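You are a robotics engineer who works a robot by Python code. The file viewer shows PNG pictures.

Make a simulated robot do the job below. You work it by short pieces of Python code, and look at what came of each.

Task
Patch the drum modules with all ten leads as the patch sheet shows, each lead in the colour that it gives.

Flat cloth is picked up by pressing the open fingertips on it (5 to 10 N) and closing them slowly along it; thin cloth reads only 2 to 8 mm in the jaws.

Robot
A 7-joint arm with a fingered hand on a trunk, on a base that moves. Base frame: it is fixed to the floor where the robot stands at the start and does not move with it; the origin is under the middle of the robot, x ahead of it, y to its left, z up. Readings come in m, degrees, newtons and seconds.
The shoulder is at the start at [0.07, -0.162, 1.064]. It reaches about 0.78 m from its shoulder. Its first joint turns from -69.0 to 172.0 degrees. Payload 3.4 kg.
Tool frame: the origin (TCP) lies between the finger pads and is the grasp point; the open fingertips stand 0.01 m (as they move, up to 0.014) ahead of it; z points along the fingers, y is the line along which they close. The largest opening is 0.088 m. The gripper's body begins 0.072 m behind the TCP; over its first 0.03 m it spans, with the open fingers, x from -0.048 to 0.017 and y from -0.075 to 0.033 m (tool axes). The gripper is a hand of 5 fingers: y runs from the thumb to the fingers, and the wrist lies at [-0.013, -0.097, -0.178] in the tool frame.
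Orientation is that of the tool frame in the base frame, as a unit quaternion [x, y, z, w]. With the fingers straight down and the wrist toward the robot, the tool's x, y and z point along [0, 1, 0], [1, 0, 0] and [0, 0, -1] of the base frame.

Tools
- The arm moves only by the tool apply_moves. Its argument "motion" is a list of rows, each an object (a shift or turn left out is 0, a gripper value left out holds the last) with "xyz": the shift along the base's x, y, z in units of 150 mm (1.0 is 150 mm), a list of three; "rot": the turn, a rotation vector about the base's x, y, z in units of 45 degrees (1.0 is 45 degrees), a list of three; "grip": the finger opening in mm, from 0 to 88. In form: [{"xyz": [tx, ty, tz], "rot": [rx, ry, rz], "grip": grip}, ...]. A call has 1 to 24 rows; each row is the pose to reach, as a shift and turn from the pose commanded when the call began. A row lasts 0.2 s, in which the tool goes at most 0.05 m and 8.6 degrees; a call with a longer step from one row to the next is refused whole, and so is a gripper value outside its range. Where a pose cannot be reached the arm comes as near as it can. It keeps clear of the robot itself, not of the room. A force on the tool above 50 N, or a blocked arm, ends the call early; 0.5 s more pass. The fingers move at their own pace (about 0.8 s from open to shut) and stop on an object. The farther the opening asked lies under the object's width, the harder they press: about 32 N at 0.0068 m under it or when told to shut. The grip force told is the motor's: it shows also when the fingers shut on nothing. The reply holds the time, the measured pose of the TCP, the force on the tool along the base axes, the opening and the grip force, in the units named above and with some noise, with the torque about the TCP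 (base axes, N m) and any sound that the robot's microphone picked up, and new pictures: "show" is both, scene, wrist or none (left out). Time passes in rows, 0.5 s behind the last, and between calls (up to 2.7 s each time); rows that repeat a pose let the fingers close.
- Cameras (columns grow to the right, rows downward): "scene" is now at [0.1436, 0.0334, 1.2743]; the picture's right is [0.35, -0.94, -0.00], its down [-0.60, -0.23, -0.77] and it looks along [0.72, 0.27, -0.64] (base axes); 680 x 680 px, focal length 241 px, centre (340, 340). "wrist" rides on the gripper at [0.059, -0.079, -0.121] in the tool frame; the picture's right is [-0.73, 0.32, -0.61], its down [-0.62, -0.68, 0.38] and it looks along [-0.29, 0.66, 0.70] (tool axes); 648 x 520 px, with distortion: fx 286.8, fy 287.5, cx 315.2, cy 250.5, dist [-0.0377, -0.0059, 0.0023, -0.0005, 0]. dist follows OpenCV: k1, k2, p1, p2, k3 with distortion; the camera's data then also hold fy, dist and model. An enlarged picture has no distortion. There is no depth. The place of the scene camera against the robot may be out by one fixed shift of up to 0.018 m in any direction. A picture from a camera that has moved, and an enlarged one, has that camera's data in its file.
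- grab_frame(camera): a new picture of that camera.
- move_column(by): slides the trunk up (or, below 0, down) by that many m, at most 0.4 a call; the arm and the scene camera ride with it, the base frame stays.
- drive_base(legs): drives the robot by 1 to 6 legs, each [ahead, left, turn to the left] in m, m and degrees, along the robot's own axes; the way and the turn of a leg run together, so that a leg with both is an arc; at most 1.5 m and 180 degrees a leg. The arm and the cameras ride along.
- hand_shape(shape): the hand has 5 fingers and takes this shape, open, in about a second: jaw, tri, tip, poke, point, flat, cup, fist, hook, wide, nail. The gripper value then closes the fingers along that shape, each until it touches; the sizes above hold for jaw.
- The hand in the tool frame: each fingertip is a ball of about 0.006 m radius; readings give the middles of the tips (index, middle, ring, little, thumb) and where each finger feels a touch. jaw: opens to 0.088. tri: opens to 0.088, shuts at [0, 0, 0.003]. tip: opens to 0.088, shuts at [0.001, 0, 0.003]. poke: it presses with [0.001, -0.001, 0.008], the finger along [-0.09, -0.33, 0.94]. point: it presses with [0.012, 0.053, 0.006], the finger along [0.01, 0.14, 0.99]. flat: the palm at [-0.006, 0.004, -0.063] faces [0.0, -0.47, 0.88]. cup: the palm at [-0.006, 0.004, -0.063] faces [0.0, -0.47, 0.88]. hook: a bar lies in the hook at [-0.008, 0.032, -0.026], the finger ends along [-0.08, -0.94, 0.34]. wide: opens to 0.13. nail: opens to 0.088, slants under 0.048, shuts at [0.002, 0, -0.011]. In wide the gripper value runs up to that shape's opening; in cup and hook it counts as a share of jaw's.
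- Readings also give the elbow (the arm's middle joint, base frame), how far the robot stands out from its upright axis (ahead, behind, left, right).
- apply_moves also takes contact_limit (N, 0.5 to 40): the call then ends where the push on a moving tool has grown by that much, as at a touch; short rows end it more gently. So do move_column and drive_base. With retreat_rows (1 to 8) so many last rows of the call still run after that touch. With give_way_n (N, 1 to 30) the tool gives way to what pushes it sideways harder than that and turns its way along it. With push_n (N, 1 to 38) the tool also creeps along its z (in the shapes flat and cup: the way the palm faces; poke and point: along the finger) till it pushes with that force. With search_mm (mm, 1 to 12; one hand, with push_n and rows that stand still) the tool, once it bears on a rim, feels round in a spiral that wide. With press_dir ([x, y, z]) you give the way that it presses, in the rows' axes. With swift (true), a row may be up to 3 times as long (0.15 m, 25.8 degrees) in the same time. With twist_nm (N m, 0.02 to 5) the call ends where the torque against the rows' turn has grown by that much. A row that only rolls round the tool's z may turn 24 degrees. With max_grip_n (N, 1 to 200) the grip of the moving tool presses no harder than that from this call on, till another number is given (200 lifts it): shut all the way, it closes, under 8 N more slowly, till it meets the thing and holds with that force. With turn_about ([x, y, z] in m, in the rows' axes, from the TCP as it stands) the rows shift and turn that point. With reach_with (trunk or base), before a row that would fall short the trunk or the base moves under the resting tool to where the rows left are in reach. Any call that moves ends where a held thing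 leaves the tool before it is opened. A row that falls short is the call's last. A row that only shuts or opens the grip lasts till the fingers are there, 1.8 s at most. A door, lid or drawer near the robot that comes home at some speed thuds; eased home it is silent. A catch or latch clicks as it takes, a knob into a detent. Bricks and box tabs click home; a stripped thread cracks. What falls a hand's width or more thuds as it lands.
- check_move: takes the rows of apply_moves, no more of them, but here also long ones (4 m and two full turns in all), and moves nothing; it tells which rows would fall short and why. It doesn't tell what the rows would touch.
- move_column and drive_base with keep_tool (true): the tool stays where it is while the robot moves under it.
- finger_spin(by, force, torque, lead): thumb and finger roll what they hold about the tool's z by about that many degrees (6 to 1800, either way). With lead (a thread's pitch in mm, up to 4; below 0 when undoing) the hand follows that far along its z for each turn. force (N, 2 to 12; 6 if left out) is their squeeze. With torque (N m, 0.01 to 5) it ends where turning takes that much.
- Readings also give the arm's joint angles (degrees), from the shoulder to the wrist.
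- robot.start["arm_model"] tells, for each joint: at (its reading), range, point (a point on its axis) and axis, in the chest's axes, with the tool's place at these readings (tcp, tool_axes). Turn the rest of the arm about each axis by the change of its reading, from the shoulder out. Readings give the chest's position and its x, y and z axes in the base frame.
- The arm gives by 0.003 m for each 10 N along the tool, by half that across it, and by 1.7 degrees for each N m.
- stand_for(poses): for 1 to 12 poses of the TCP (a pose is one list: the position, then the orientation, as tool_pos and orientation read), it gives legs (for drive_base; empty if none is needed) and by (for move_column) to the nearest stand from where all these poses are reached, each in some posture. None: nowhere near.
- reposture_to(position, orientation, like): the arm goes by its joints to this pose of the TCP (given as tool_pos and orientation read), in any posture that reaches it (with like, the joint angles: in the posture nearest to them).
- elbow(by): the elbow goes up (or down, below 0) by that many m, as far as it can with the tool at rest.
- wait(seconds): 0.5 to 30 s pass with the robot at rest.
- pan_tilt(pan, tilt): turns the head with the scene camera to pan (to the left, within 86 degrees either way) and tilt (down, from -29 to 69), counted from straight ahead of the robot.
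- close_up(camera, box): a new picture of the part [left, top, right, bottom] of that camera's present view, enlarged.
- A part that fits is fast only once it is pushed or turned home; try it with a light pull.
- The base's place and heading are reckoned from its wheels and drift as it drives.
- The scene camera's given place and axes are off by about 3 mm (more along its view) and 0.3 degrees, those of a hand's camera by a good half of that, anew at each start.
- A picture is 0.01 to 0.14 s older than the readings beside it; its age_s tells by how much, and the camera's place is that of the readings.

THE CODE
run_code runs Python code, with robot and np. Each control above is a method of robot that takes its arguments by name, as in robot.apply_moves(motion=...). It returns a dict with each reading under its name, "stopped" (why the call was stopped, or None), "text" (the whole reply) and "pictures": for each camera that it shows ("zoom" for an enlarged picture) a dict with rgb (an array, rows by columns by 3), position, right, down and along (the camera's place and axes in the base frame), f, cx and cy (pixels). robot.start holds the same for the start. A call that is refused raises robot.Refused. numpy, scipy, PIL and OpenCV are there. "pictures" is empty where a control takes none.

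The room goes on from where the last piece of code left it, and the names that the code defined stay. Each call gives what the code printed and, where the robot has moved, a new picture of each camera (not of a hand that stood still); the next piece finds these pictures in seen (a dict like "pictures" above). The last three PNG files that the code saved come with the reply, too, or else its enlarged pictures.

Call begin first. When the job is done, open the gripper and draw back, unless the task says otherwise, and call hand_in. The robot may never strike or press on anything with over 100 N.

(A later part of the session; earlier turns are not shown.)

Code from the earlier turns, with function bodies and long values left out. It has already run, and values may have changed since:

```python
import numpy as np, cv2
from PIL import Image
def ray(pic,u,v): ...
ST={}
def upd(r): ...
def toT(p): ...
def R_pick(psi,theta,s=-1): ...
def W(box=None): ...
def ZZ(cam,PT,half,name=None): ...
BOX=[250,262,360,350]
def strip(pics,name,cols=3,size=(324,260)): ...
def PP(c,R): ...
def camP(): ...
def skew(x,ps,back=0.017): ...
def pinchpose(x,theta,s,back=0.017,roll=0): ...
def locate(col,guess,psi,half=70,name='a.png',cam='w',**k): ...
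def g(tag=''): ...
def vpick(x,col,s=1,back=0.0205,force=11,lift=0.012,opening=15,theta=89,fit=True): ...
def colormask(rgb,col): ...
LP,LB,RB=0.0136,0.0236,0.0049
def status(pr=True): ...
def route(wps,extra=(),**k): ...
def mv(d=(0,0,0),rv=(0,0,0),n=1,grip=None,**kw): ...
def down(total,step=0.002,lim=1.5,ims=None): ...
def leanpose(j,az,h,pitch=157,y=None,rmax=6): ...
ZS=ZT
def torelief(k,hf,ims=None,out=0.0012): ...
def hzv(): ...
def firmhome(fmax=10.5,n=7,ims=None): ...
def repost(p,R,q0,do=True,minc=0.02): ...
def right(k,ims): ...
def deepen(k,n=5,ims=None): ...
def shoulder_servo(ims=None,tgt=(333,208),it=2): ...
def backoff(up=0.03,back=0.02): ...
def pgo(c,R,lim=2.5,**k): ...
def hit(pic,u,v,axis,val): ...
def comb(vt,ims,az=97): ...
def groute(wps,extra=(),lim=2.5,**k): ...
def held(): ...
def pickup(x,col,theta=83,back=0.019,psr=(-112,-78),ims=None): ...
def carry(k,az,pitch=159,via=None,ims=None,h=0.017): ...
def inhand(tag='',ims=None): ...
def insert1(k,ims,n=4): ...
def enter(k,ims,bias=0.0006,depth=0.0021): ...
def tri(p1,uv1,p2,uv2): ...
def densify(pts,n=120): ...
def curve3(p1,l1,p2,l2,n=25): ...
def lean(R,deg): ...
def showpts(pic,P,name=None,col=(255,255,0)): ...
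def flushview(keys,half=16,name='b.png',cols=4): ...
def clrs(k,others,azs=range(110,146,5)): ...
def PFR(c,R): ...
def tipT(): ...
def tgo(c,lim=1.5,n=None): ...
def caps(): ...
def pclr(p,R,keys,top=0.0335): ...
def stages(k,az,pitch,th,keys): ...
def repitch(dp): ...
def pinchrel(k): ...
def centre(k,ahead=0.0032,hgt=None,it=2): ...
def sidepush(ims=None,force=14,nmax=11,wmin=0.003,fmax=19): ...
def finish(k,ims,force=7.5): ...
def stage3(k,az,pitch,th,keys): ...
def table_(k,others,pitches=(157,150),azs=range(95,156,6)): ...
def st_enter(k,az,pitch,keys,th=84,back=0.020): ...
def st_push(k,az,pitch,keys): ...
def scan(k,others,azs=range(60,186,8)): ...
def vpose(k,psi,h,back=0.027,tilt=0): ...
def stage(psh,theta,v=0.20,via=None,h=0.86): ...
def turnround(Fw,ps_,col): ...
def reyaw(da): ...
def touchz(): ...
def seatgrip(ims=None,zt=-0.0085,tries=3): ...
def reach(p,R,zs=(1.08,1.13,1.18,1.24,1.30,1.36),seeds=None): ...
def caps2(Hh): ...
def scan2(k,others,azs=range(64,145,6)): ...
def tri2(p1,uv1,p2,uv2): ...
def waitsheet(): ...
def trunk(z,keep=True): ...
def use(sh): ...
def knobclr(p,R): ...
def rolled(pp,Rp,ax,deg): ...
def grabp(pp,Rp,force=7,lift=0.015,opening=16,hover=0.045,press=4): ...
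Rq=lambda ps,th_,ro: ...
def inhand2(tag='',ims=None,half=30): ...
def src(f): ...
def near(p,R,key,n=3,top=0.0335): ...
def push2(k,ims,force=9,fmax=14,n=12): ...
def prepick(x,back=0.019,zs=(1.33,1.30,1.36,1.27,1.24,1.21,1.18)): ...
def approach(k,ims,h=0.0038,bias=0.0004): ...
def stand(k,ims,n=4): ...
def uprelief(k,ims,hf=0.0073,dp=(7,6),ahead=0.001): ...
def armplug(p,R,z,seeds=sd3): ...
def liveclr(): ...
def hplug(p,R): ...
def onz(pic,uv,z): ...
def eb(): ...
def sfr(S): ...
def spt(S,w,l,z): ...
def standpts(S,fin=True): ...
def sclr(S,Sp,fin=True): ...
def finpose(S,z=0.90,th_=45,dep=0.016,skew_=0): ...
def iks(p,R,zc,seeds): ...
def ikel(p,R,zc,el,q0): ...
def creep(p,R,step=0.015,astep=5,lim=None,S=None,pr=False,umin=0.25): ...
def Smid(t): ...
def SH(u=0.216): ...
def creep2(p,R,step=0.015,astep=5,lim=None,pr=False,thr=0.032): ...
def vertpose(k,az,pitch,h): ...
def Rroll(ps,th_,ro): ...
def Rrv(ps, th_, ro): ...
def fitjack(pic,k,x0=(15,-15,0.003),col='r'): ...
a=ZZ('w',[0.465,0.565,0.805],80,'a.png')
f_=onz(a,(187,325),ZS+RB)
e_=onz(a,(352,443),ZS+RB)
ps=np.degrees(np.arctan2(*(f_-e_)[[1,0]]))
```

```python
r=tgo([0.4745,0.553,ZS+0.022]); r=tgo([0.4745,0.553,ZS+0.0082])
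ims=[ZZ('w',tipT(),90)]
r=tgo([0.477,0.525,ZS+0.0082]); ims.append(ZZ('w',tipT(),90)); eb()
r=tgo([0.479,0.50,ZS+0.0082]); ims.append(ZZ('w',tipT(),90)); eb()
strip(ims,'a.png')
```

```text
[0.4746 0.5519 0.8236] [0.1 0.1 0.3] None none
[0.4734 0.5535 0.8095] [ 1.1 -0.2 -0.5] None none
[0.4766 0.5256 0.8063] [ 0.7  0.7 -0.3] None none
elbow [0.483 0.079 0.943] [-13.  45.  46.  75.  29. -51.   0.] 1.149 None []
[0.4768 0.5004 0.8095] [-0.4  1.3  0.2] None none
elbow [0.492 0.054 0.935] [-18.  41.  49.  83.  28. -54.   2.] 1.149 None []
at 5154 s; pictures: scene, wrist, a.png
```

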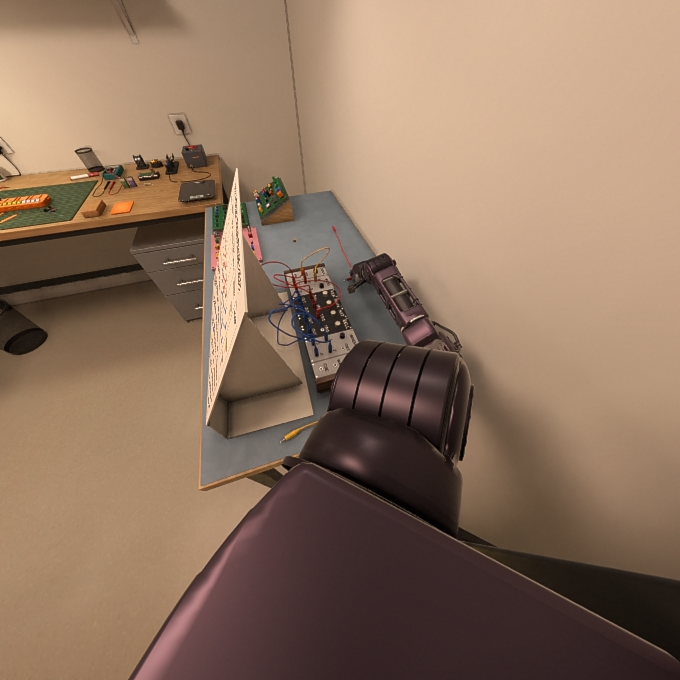

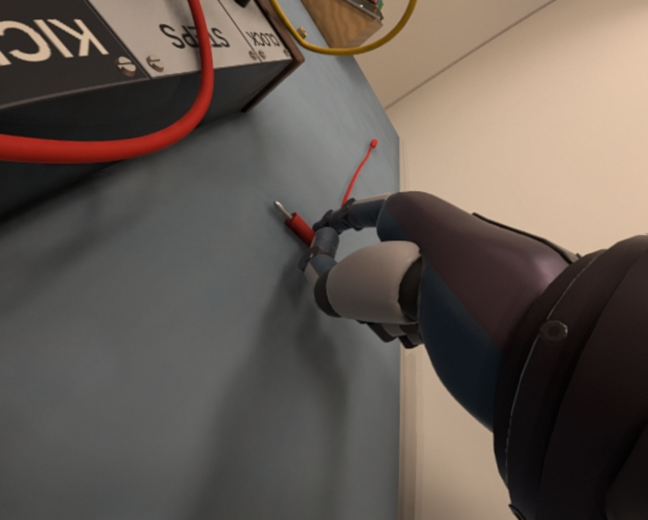

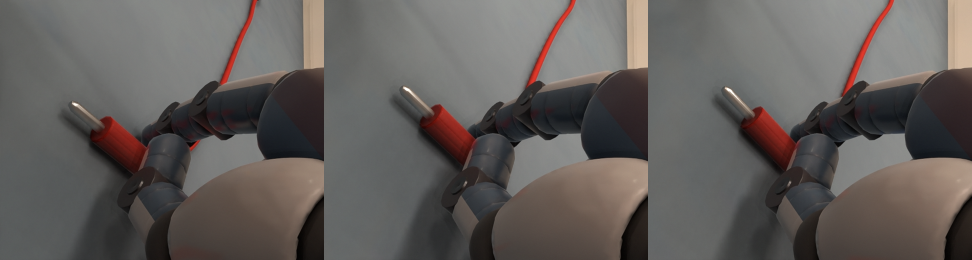

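```python
r=tgo(tipT()+[0,0.003,0.001],lim=3); r=tgo(tipT()+[0.012,0,0.05],lim=3)
trunk(1.18); eb()
upd(robot.hand_shape(shape='nail')); use('nail'); r=mv(grip=16,n=3,max_grip_n=5); status()
x,q_=locate('r',[0.455,0.483],188,name='b.png',search=0.012,dpsi=24)
```

```text
[0.4786 0.502  0.8108] [-0.   0.7 -0.3] None none
[0.4912 0.502  0.8595] [-0.6 -0.6 -0.1] None none
elbow [0.499 0.064 0.978] [-20.  43.  52.  83.  31. -55.   0.] 1.181 None []
TCP [0.508 0.449 0.852] zc 1.18 J [-20.  43.  52.  83.  31. -55.   0.] arm {'wall': 0.043} hand {}
plug [  0.4582   0.483  191.2579] fit 0.91 206
at 5162 s; pictures: scene, wrist, b.png
```

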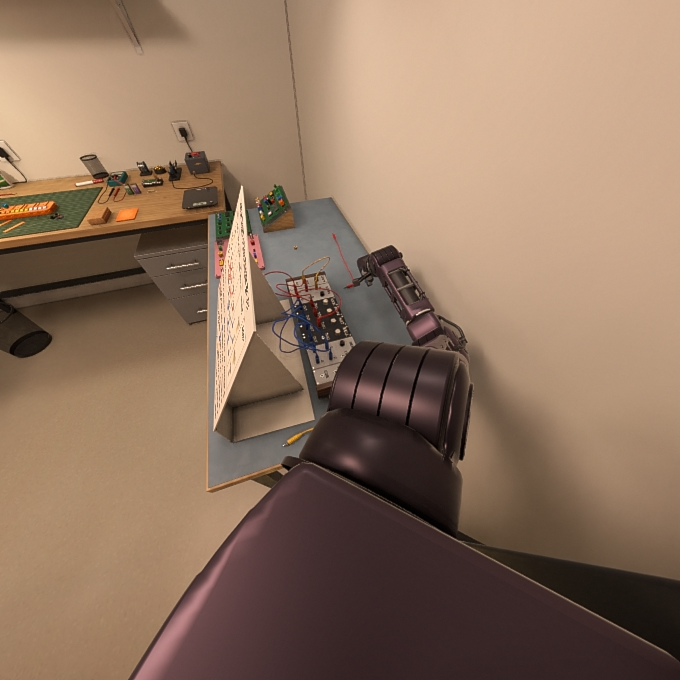

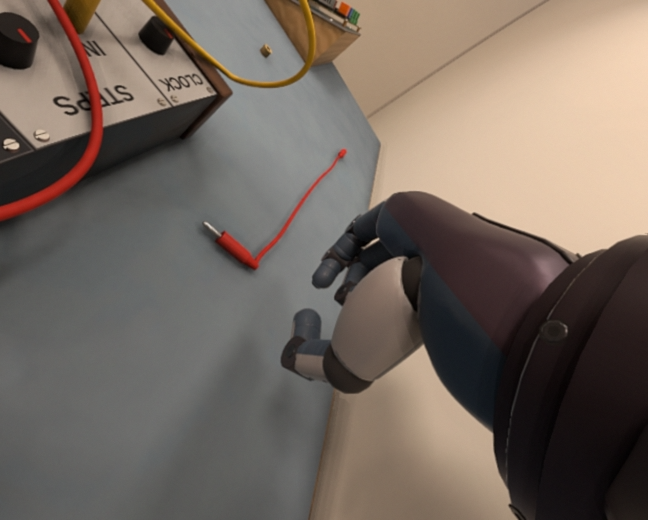

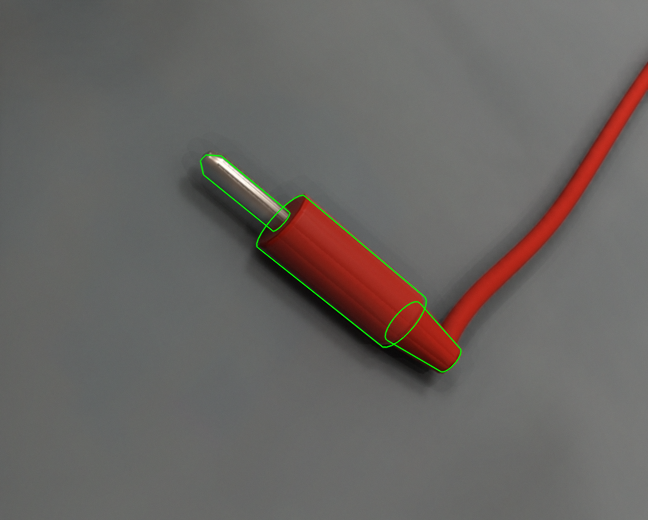

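```python
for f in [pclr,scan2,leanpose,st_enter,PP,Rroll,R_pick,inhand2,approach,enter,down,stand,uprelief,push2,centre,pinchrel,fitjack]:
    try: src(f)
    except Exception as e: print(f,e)
xs=skew(x,188,back=0.0205); pp,Rp=pinchpose(xs,83,1,back=0.0205)
print('cam',pp+Rp.apply([0.059,-0.079,-0.121]))
```

```text
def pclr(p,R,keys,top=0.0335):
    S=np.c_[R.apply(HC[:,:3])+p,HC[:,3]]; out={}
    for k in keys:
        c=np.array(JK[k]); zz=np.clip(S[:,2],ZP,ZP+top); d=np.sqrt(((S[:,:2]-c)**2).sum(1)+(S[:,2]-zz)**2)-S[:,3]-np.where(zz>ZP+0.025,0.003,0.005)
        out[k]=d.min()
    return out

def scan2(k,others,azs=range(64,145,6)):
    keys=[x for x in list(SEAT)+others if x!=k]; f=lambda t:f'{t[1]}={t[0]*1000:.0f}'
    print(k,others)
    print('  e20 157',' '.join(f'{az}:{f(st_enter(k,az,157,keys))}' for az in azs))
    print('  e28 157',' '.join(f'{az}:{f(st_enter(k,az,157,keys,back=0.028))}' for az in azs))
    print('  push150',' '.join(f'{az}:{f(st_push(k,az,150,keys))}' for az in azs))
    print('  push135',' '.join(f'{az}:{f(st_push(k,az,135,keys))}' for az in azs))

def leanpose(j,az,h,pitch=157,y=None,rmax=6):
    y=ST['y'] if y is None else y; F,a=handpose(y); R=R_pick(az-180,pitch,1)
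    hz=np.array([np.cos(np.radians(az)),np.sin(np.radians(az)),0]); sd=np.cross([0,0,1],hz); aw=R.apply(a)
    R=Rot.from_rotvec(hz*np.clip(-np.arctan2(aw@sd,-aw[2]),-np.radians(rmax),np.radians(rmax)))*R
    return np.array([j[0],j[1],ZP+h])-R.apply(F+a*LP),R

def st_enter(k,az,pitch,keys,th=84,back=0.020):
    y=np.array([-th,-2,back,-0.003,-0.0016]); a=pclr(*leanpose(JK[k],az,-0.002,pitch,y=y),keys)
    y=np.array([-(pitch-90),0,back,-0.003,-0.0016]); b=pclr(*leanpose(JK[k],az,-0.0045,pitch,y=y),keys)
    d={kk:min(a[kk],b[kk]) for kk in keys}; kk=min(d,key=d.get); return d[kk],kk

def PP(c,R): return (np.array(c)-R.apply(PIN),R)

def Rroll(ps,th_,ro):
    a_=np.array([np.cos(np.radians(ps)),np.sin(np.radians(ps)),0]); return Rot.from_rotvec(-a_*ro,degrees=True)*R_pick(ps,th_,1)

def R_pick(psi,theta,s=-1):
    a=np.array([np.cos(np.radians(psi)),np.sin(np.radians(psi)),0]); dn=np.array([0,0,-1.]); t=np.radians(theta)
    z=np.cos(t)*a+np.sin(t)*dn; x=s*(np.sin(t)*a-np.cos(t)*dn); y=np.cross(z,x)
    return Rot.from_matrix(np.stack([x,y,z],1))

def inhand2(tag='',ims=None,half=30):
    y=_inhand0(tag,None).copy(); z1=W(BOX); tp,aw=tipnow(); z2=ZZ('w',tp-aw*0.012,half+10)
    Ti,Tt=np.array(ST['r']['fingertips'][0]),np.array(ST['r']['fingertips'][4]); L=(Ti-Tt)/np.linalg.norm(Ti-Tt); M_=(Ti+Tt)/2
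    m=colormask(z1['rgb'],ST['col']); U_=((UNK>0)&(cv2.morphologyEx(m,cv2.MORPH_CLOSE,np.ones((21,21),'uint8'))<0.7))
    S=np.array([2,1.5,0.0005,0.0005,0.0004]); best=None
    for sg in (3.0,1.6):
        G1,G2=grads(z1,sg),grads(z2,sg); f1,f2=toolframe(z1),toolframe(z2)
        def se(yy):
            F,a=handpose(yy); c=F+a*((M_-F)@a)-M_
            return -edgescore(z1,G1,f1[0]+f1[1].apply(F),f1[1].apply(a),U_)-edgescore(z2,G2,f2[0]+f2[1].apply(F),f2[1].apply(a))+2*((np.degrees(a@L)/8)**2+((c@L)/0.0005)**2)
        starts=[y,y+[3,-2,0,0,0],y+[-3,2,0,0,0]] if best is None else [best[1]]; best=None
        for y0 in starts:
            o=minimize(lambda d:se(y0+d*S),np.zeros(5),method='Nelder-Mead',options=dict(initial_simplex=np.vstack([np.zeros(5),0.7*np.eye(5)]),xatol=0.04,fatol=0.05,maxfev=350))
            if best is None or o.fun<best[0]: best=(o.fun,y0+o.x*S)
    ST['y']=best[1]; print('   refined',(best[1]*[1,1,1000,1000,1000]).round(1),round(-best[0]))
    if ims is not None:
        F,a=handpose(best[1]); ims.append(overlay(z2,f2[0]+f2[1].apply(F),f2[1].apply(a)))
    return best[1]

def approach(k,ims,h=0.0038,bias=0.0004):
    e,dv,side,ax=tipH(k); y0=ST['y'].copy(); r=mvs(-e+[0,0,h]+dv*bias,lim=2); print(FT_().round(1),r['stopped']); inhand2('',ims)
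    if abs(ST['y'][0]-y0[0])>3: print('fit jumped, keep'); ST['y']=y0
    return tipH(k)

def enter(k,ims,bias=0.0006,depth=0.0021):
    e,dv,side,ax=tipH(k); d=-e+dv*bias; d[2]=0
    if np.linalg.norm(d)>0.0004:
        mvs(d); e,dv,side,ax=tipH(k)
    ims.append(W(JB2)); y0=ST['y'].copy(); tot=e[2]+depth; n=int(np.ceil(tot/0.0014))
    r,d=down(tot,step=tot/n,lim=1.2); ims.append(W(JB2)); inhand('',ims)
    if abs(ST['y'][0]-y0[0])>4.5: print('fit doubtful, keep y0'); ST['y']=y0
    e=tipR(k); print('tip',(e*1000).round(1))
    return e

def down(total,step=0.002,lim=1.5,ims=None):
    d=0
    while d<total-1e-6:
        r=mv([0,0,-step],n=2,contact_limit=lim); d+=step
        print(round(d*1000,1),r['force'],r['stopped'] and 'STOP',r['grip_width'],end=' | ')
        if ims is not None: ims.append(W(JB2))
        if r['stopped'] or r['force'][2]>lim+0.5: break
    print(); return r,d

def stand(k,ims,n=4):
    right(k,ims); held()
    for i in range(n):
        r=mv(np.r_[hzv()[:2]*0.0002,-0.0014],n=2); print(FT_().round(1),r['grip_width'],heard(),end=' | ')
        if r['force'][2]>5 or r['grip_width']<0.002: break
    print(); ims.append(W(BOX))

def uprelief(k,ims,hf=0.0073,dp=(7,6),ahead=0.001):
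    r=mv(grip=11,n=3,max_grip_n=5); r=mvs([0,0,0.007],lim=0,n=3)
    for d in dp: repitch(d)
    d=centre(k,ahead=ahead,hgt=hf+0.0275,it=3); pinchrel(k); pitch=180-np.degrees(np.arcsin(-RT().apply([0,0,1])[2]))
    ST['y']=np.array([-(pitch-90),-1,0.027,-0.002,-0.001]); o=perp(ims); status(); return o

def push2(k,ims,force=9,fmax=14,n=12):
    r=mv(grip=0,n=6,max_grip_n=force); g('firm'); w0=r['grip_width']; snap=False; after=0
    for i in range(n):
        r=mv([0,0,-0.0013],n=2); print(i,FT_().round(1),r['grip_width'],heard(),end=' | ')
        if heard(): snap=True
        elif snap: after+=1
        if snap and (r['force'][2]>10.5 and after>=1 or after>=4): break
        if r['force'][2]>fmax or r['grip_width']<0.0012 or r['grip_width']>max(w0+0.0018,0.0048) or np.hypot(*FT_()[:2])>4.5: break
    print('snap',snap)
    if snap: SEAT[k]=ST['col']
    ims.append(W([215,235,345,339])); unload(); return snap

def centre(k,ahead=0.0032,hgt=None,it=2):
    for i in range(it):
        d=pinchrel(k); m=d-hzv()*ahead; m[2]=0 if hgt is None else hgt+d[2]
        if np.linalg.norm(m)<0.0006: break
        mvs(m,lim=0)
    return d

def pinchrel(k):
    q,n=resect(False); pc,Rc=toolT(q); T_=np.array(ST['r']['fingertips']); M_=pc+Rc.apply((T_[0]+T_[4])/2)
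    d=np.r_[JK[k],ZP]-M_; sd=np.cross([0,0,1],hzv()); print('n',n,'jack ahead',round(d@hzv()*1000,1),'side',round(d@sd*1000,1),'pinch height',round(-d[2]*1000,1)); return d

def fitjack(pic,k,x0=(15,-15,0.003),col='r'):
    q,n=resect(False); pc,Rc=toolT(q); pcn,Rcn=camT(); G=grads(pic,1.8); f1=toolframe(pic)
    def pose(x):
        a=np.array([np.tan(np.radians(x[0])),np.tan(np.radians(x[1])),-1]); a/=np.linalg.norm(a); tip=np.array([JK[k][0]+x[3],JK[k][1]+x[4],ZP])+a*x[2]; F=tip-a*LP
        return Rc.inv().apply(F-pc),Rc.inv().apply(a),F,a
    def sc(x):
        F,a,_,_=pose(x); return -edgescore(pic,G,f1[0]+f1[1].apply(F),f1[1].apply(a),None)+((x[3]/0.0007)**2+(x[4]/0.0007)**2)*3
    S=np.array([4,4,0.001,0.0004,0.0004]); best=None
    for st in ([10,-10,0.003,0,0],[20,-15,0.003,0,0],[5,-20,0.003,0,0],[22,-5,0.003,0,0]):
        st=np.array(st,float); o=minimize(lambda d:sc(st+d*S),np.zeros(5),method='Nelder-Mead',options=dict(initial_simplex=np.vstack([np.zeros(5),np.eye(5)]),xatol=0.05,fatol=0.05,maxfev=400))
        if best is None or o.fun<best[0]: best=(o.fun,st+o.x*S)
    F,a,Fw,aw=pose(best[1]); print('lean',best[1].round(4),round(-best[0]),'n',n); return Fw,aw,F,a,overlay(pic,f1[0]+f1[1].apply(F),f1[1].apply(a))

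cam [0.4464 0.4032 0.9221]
at 5162 s; pictures: none, as the robot has not moved
```

```python
route([(pp+[0,0,0.028],Rp)],contact_limit=4); status(); eb()
x,q_=locate('r',x[:2],x[2],name='b.png')
xs=skew(x,188,back=0.0205)
vpick(xs,'r',back=0.0205,force=6,theta=83); status(); eb()
```

```text
plan2 ['.'] margin 0.047 t 0.7
TCP [0.478 0.487 0.821] zc 1.18 J [  9.  51.  50.  45.  44. -62. -26.] arm {} hand {}
TCP [0.478 0.487 0.821] zc 1.18 J [  9.  51.  50.  45.  44. -62. -26.] arm {} hand {}
elbow [0.446 0.145 1.011] [  9.  51.  50.  45.  44. -62. -26.] 1.183 None []
plug [  0.4581   0.4836 190.3934] fit 0.52 188
TCP [0.479 0.489 0.82 ] zc 1.18 J [ 10.  52.  49.  44.  44. -61. -26.] arm {} hand {}
down: err mm [ 1.   1.6 -0.6] F [-0.4, -0.5, 4.6]
lift w 4.5 N 5.9 Fz -0.7 tips [ 3.   6.9 -9.9] [  1.9 -10.7 -12. ] t [ 2.8  2.2 -9.6] [  1.4  -7.3 -10.2]
in hand [-79.6  -2.2  22.5  -2.4  -1.6] off [-0.5 -0.2  2.4] 177
TCP [0.48  0.488 0.804] zc 1.18 J [ 10.  51.  49.  42.  45. -59. -28.] arm {} hand {'table': 0.009}
elbow [0.447 0.146 1.01 ] [ 10.  51.  49.  42.  45. -59. -28.] 1.183 None []
at 5176 s; pictures: scene, wrist, b.png, pick.png
```

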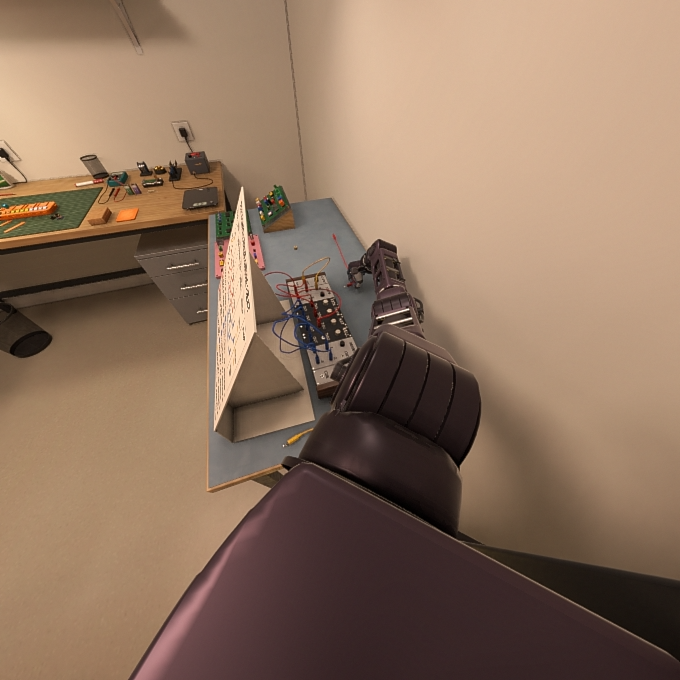

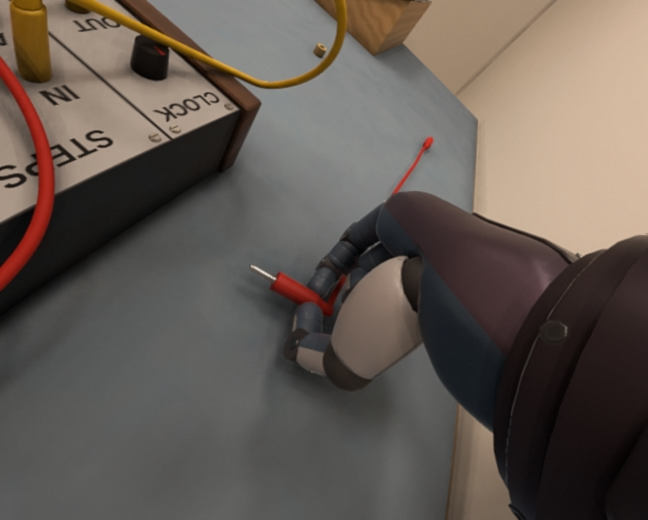

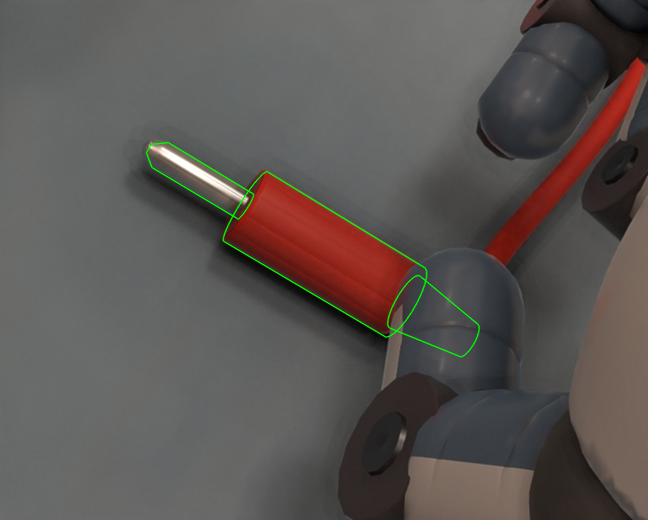

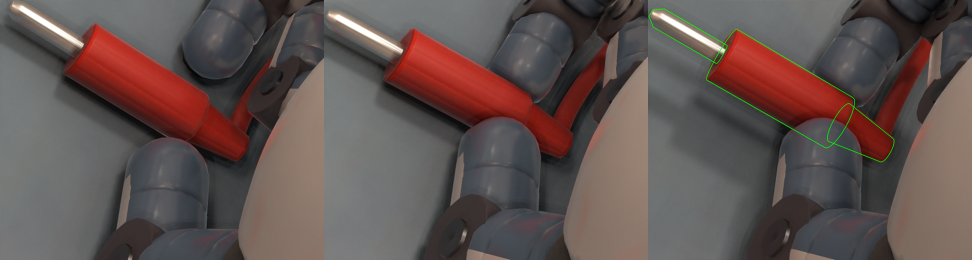

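```python
route([PP([0.48,0.475,0.90],Rroll(186,85,10))],contact_limit=3); g('')
route([PP([0.475,0.45,1.0],Rroll(184,85,25))],contact_limit=3); g(''); status(); eb()
b=ZZ('h',[0.47,0.55,0.85],130,'b.png')
```

```text
plan2 ['.'] margin 0.056 t 1.5
TCP [0.479 0.479 0.888] zc 1.18 J [ -2.  45.  59.  72.  42. -66. -16.] arm {} hand {}
 w 4.4 N 6.4 Fz -0.1 tips [ 3.   6.9 -9.9] [  1.9 -10.7 -12. ] t [  3.1   3.5 -10. ] [ 2.1 -6.6 -9.2]
plan2 [('z', 1.25), '.'] margin 0.062 t 0.3
TCP [0.475 0.455 0.99 ] zc 1.25 J [ -7.  34.  67.  91.  42. -60. -15.] arm {} hand {}
 w 4.6 N 5.2 Fz 0.4 tips [  3.2   5.5 -10.8] [  1.9 -10.7 -12. ] t [ 2.4  3.1 -9.2] [  1.9  -6.7 -10. ]
TCP [0.475 0.455 0.99 ] zc 1.25 J [ -7.  34.  67.  91.  42. -60. -15.] arm {} hand {}
elbow [0.453 0.056 1.008] [ -7.  34.  67.  91.  42. -60. -15.] 1.248 None []
at 5187 s; pictures: scene, wrist, b.png
```

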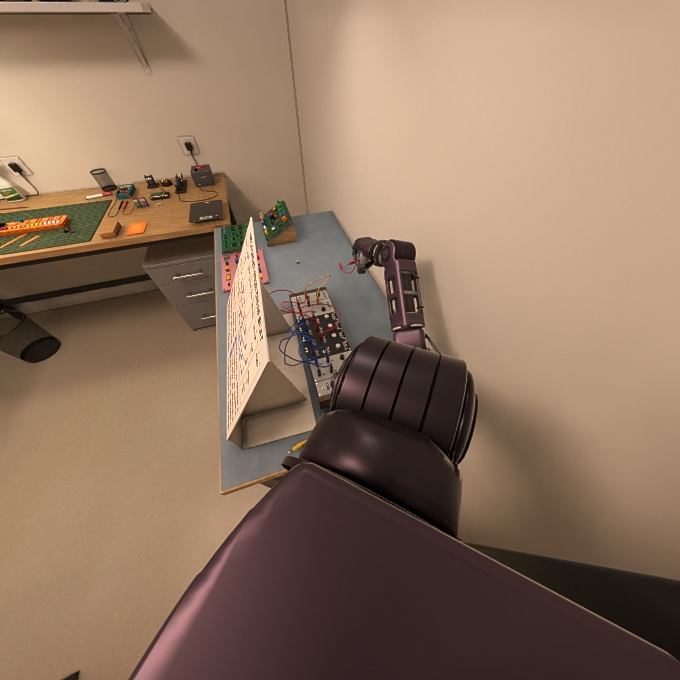

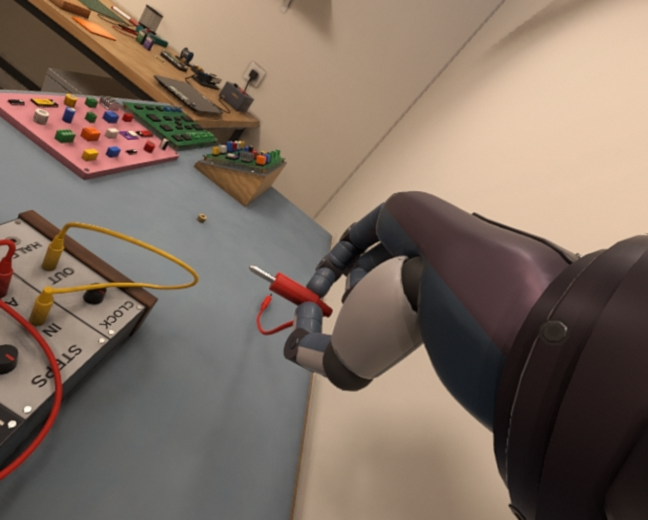

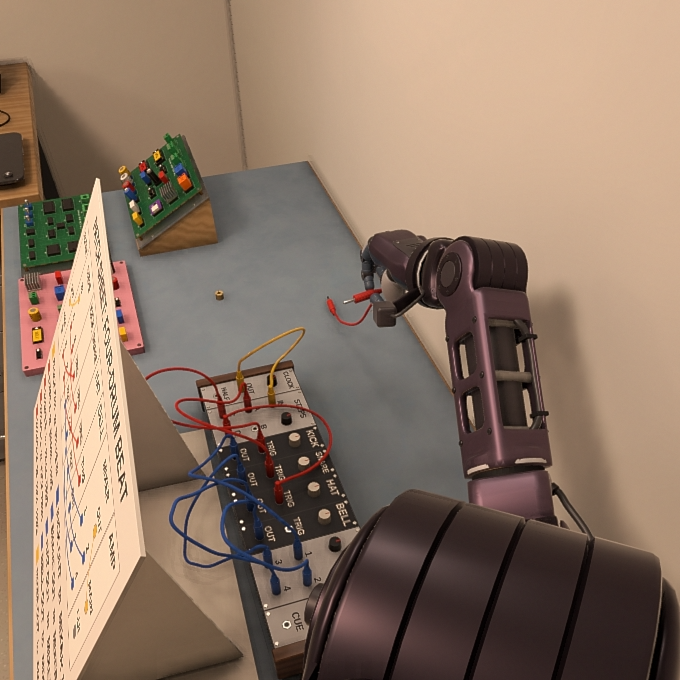

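```python
route([PP([0.475,0.43,1.08],Rroll(182,85,35))],contact_limit=3); g('')
trunk(1.42); eb()
route([PP([0.465,0.39,1.14],Rroll(182,85,40))],contact_limit=3); g(''); status(); eb()
b=ZZ('h',[0.45,0.42,0.85],90,'b.png')
```

```text
plan2 ['.'] margin 0.069 t 0.2
TCP [0.476 0.434 1.069] zc 1.25 J [ -8.  33.  73. 105.  42. -62. -10.] arm {} hand {}
 w 4.0 N 5.9 Fz 0.6 tips [  3.2   5.5 -10.8] [  2.7 -11.  -11.1] t [ 3.4  3.2 -9.2] [  2.7  -7.8 -10.5]
elbow [0.426 0.006 1.142] [ -9.  21.  66.  84.  57. -35. -37.] 1.419 None []
plan2 ['.'] margin 0.076 t 0.1
TCP [0.466 0.396 1.134] zc 1.42 J [-13.  15.  71. 103.  52. -41. -28.] arm {} hand {}
 w 3.2 N 5.6 Fz -1.2 tips [  3.2   5.5 -10.8] [  1.8 -10.3 -11.5] t [ 3.5  1.9 -8.6] [ 3.5 -5.4 -9.6]
TCP [0.466 0.396 1.134] zc 1.42 J [-13.  15.  71. 103.  52. -41. -28.] arm {} hand {}
elbow [ 0.418 -0.031  1.134] [-13.  15.  71. 103.  52. -41. -28.] 1.419 None []
at 5199 s; pictures: scene, wrist, b.png
```

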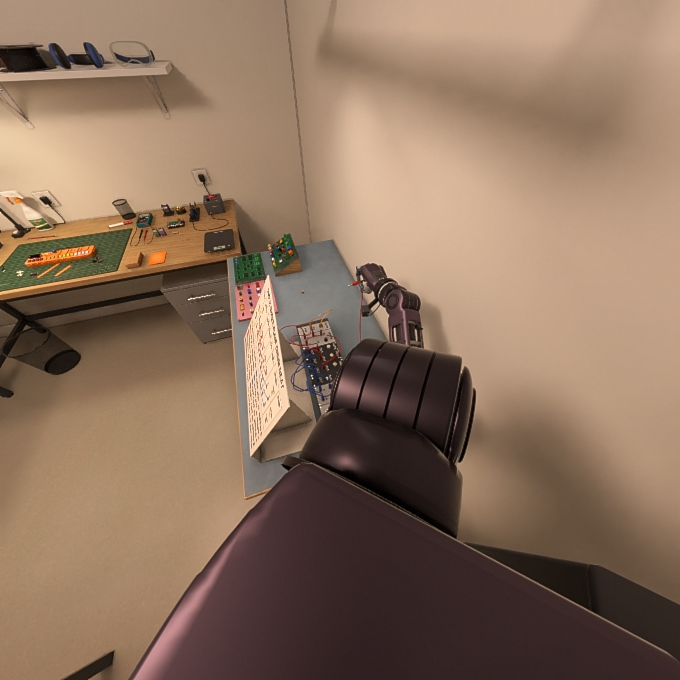

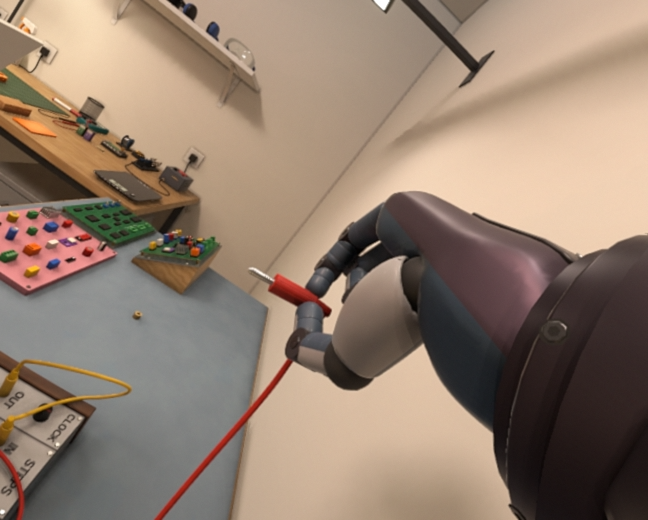

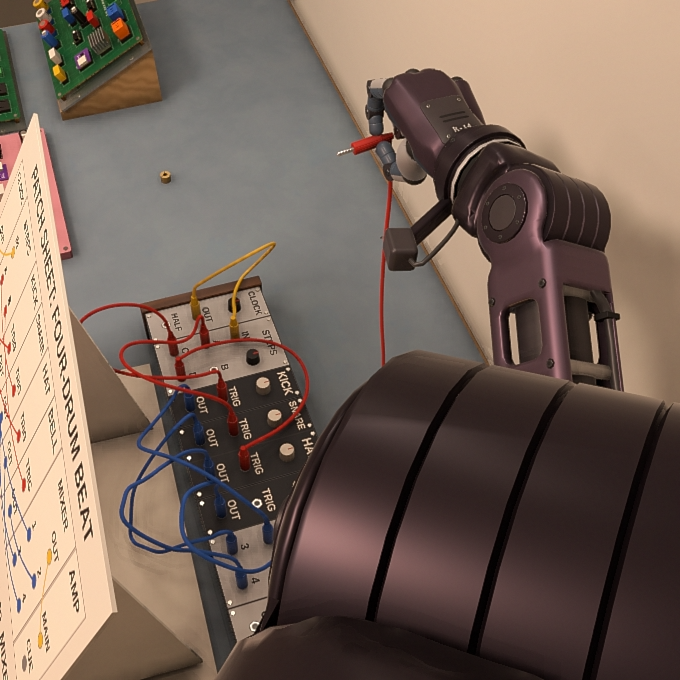

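```python
w_=seen['wrist']
def vline(p1,uv1,p2,uv2):
    o1,d1=ray(p1,*uv1); o2,d2=ray(p2,*uv2); o1T,o2T=toT(o1),toT(o2); d1T=toT(o1+d1)-o1T; d2T=toT(o2+d2)-o2T
    t=np.linalg.solve(np.c_[d1T[:2],-d2T[:2]],(o2T-o1T)[:2]); return (o1T+t[0]*d1T).round(4),(o2T+t[1]*d2T).round(4)
print(vline(b,(384,345),w_,(160,517)),vline(b,(383,290),w_,(200,470)),camP())
```

```text
(array([0.4158, 0.2373, 1.0832]), array([0.4158, 0.2373, 1.2047])) (array([0.4564, 0.3382, 1.018 ]), array([0.4564, 0.3382, 1.0776])) [0.4645 0.39   1.1419]
at 5199 s; pictures: none, as the robot has not moved
```

```python
Rd=Rroll(182,85,40)
route([PP([0.455,0.38,1.153],Rd)],contact_limit=2)
route([PP([0.430,0.372,1.153],Rd)],contact_limit=2,step=0.006); upd(robot.wait(seconds=3)); g('')
ims=[W([0,0,648,520])]
for c in [(0.433,0.376,1.133),(0.458,0.418,1.115),(0.482,0.458,1.08),(0.487,0.475,1.0)]:
    route([PP(c,Rd)],contact_limit=2.5,step=0.012); g(''); ims.append(W([0,0,648,520]))
status(); eb(); strip(ims,'a.png')
b=ZZ('h',[0.45,0.42,0.85],90,'b.png')
```

```text
plan2 ['.'] margin 0.092 t 0.1
TCP [0.456 0.387 1.143] zc 1.42 J [-12.  13.  71. 108.  49. -43. -24.] arm {} hand {}
plan2 ['.'] margin 0.117 t 0.1
TCP [0.431 0.381 1.145] zc 1.42 J [-10.  10.  70. 111.  45. -44. -24.] arm {} hand {}
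 w 3.2 N 6.1 Fz -0.3 tips [  3.2   5.5 -10.8] [  3.  -11.2 -11.2] t [ 2.5  3.  -9. ] [ 3.2 -6.3 -9.6]
plan2 ['.'] margin 0.114 t 0.1
TCP [0.433 0.383 1.124] zc 1.42 J [-10.  10.  68. 108.  47. -41. -27.] arm {} hand {}
 w 3.2 N 5.7 Fz -1.2 tips [  3.2   5.5 -10.8] [  3.  -11.2 -11.2] t [ 3.2  3.1 -9. ] [ 3.1 -5.9 -9.7]
plan2 ['.'] margin 0.089 t 0.1
TCP [0.459 0.426 1.107] zc 1.42 J [-10.  18.  67.  94.  54. -35. -32.] arm {} hand {}
 w 3.2 N 6.1 Fz 0.1 tips [  3.2   5.5 -10.8] [  3.  -11.2 -11.2] t [ 3.   2.5 -8.6] [ 2.9 -6.  -9.5]
plan2 ['.'] margin 0.065 t 0.1
TCP [0.484 0.467 1.072] zc 1.42 J [ -9.  27.  62.  73.  73. -26. -51.] arm {} hand {}
 w 3.2 N 6.4 Fz -1.2 tips [  3.2   5.5 -10.8] [  3.  -11.2 -11.2] t [ 3.   2.3 -7.3] [ 3.4 -6.4 -9.5]
plan2 ['.'] margin 0.06 t 0.1
TCP [0.487 0.483 0.99 ] zc 1.42 J [   6.   31.   71.   41.   98.  -33. -100.] arm {} hand {}
 w 3.2 N 6.3 Fz 0.2 tips [  3.2   5.5 -10.8] [  3.  -11.2 -11.2] t [ 3.2  2.3 -7.9] [ 2.8 -5.8 -9.2]
TCP [0.487 0.483 0.99 ] zc 1.42 J [   6.   31.   71.   41.   98.  -33. -100.] arm {} hand {}
elbow [0.408 0.081 1.173] [   6.   31.   71.   41.   98.  -33. -100.] 1.422 None []
at 5220 s; pictures: scene, wrist, a.png, b.png
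```

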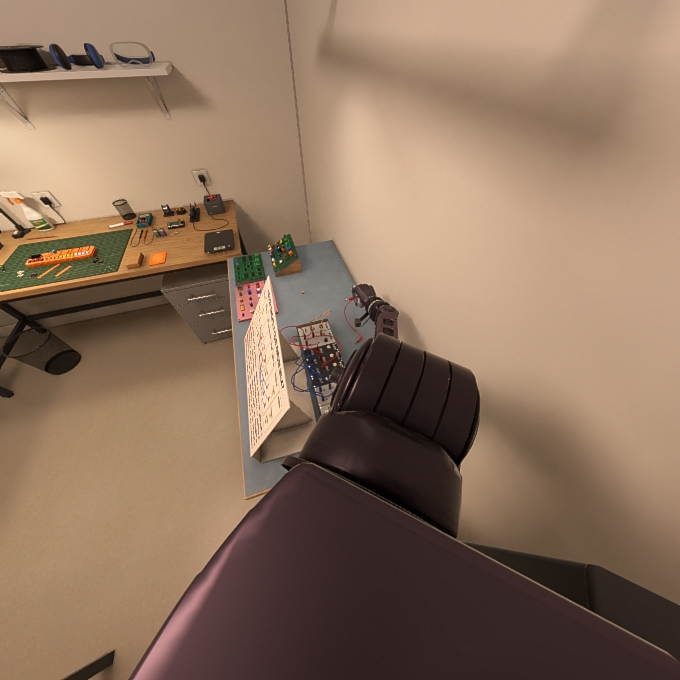

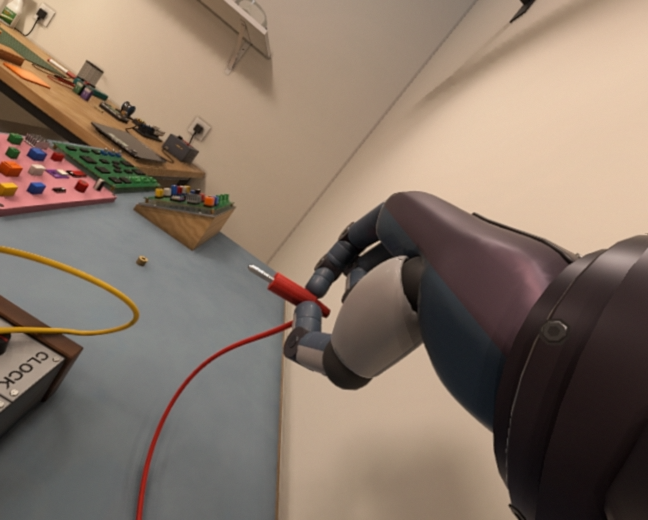

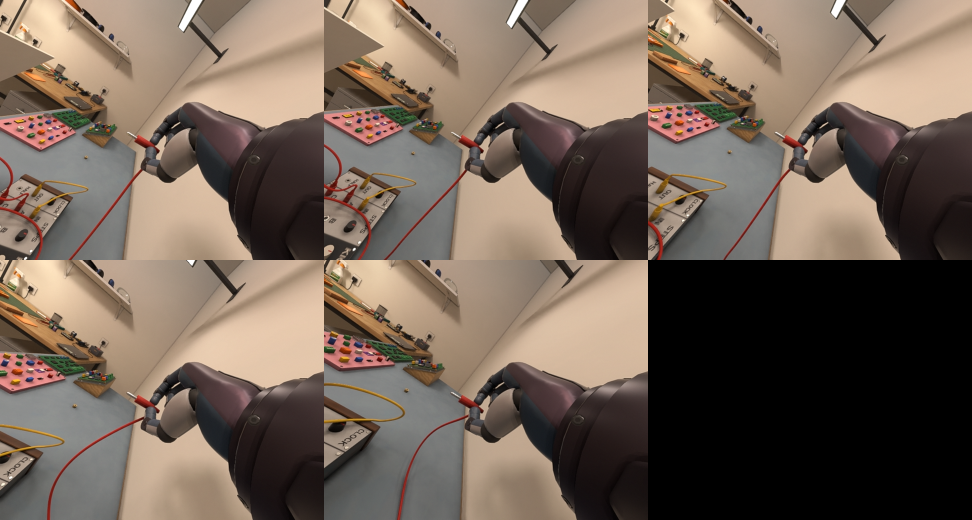

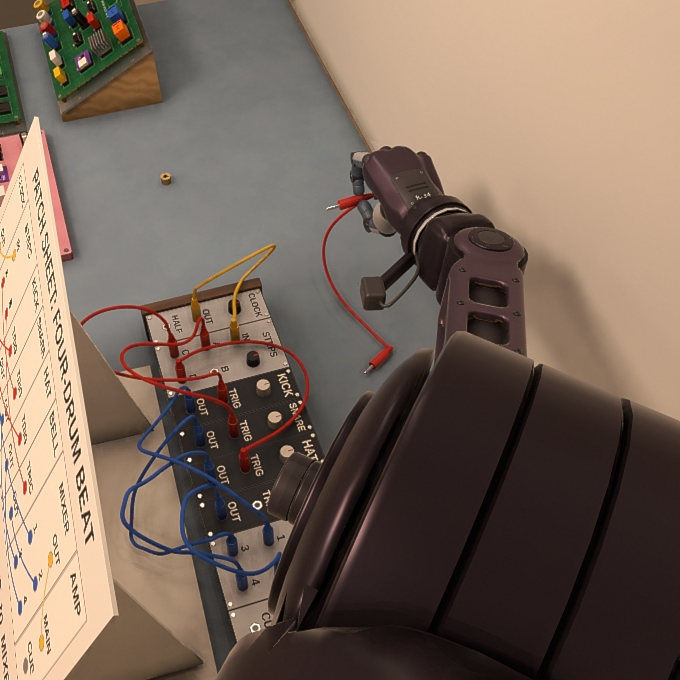

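```python
print('tail',onz(b,(366,371),ZS+RB).round(3),onz(b,(389,350),ZS+RB).round(3))
trunk(1.33); eb()
wps=[PP([0.47,0.455,0.975],Rroll(200,90,25)),PP([0.46,0.44,0.96],R_pick(240,108,1)),PP([0.44,0.425,0.945],R_pick(-82,130,1))]
route(wps[:1],extra=wps[1:],contact_limit=3); g('')
route(wps[1:2],extra=wps[2:],contact_limit=3); g(''); eb()
Image.fromarray(W(BOX)['rgb']).save('a.png'); b=ZZ('h',[0.45,0.42,0.85],90,'b.png')
```

```text
tail [0.476 0.406 0.805] [0.51  0.425 0.805]
elbow [0.447 0.043 1.078] [ -9.  31.  60.  70.  73. -25. -48.] 1.33 None []
plan2 ['.'] margin 0.033 t 2.3
TCP [0.469 0.459 0.965] zc 1.33 J [ -3.  33.  66.  67.  62. -52. -55.] arm {'wall': 0.044} hand {}
 w 3.2 N 5.8 Fz -0.1 tips [  3.2   5.5 -10.8] [  3.  -11.2 -11.2] t [ 2.3  2.1 -8.5] [ 1.6 -5.6 -9.6]
plan2 ['.'] margin 0.033 t 1.5
TCP [0.462 0.444 0.951] zc 1.33 J [ -2.  44.  54.  60.  57. -70. -82.] arm {} hand {}
 w 3.2 N 5.8 Fz -0.8 tips [  3.2   5.5 -10.8] [  3.  -11.2 -11.2] t [ 1.8  2.8 -7.8] [ 2.  -5.8 -8.7]
elbow [0.455 0.104 1.123] [ -2.  44.  54.  60.  57. -70. -82.] 1.331 None []
at 5235 s; pictures: scene, wrist, a.png, b.png
```

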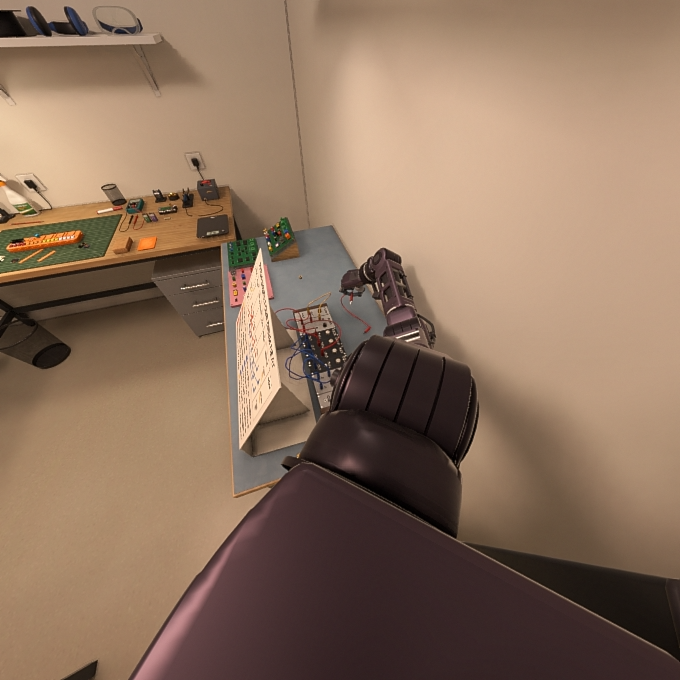

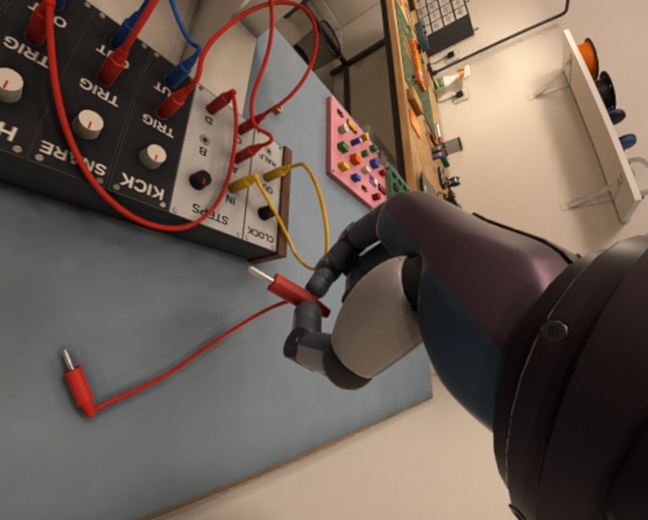

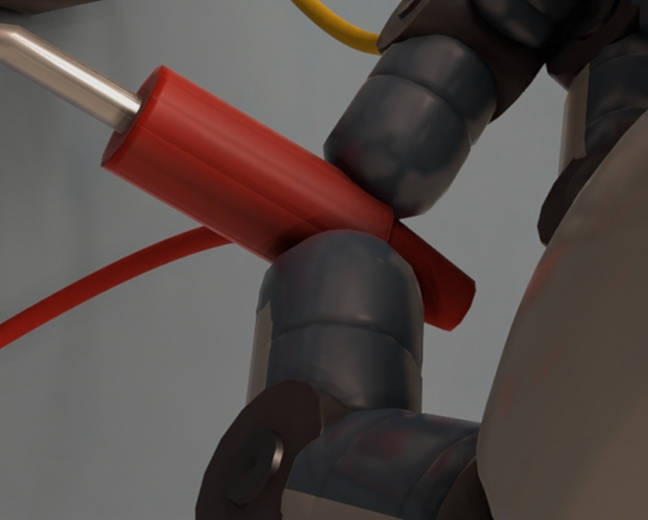

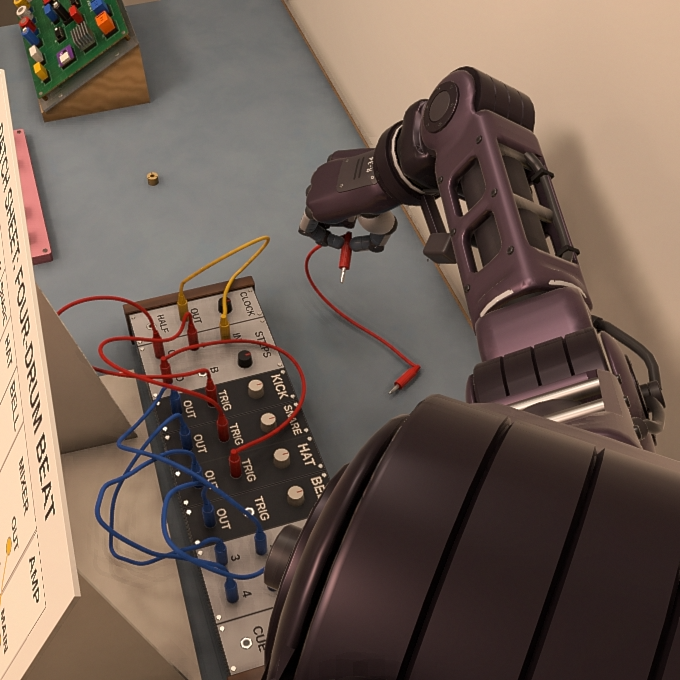

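```python
route(wps[2:],extra=[PP([0.38,0.42,0.93],R_pick(-64,148,1))],contact_limit=3); g(''); eb()
scan2('B',[],azs=range(106,145,6))
w_=W([0,0,648,520]); Image.fromarray(w_['rgb']).save('a.png'); b=ZZ('h',[0.42,0.42,0.88],70,'b.png')
```

```text
plan2 ['.'] margin 0.033 t 2.4
TCP [0.437 0.434 0.939] zc 1.33 J [  -2.   42.   59.   52.   74.  -78. -137.] arm {'wall': 0.033} hand {}
 w 3.1 N 5.9 Fz -0.5 tips [  3.2   5.5 -10.8] [  3.  -11.2 -11.2] t [ 2.2  3.1 -7.8] [ 2.6 -6.  -8.7]
elbow [0.454 0.096 1.117] [  -2.   42.   59.   52.   74.  -78. -137.] 1.329 None []
B []
  e20 157 106:KO=-5 112:KO=-4 118:KO=-0 124:KO=2 130:KT=1 136:KT=-1 142:KT=-5
  e28 157 106:KO=1 112:KO=2 118:KO=4 124:KO=7 130:KT=6 136:KT=3 142:KT=0
  push150 106:KO=-5 112:KO=-4 118:KO=-1 124:KO=3 130:KT=1 136:KT=-1 142:KT=-5
  push135 106:KO=0 112:KO=-0 118:KO=1 124:KO=3 130:KT=6 136:KT=2 142:KT=-1
at 5242 s; pictures: scene, wrist, a.png, b.png
```

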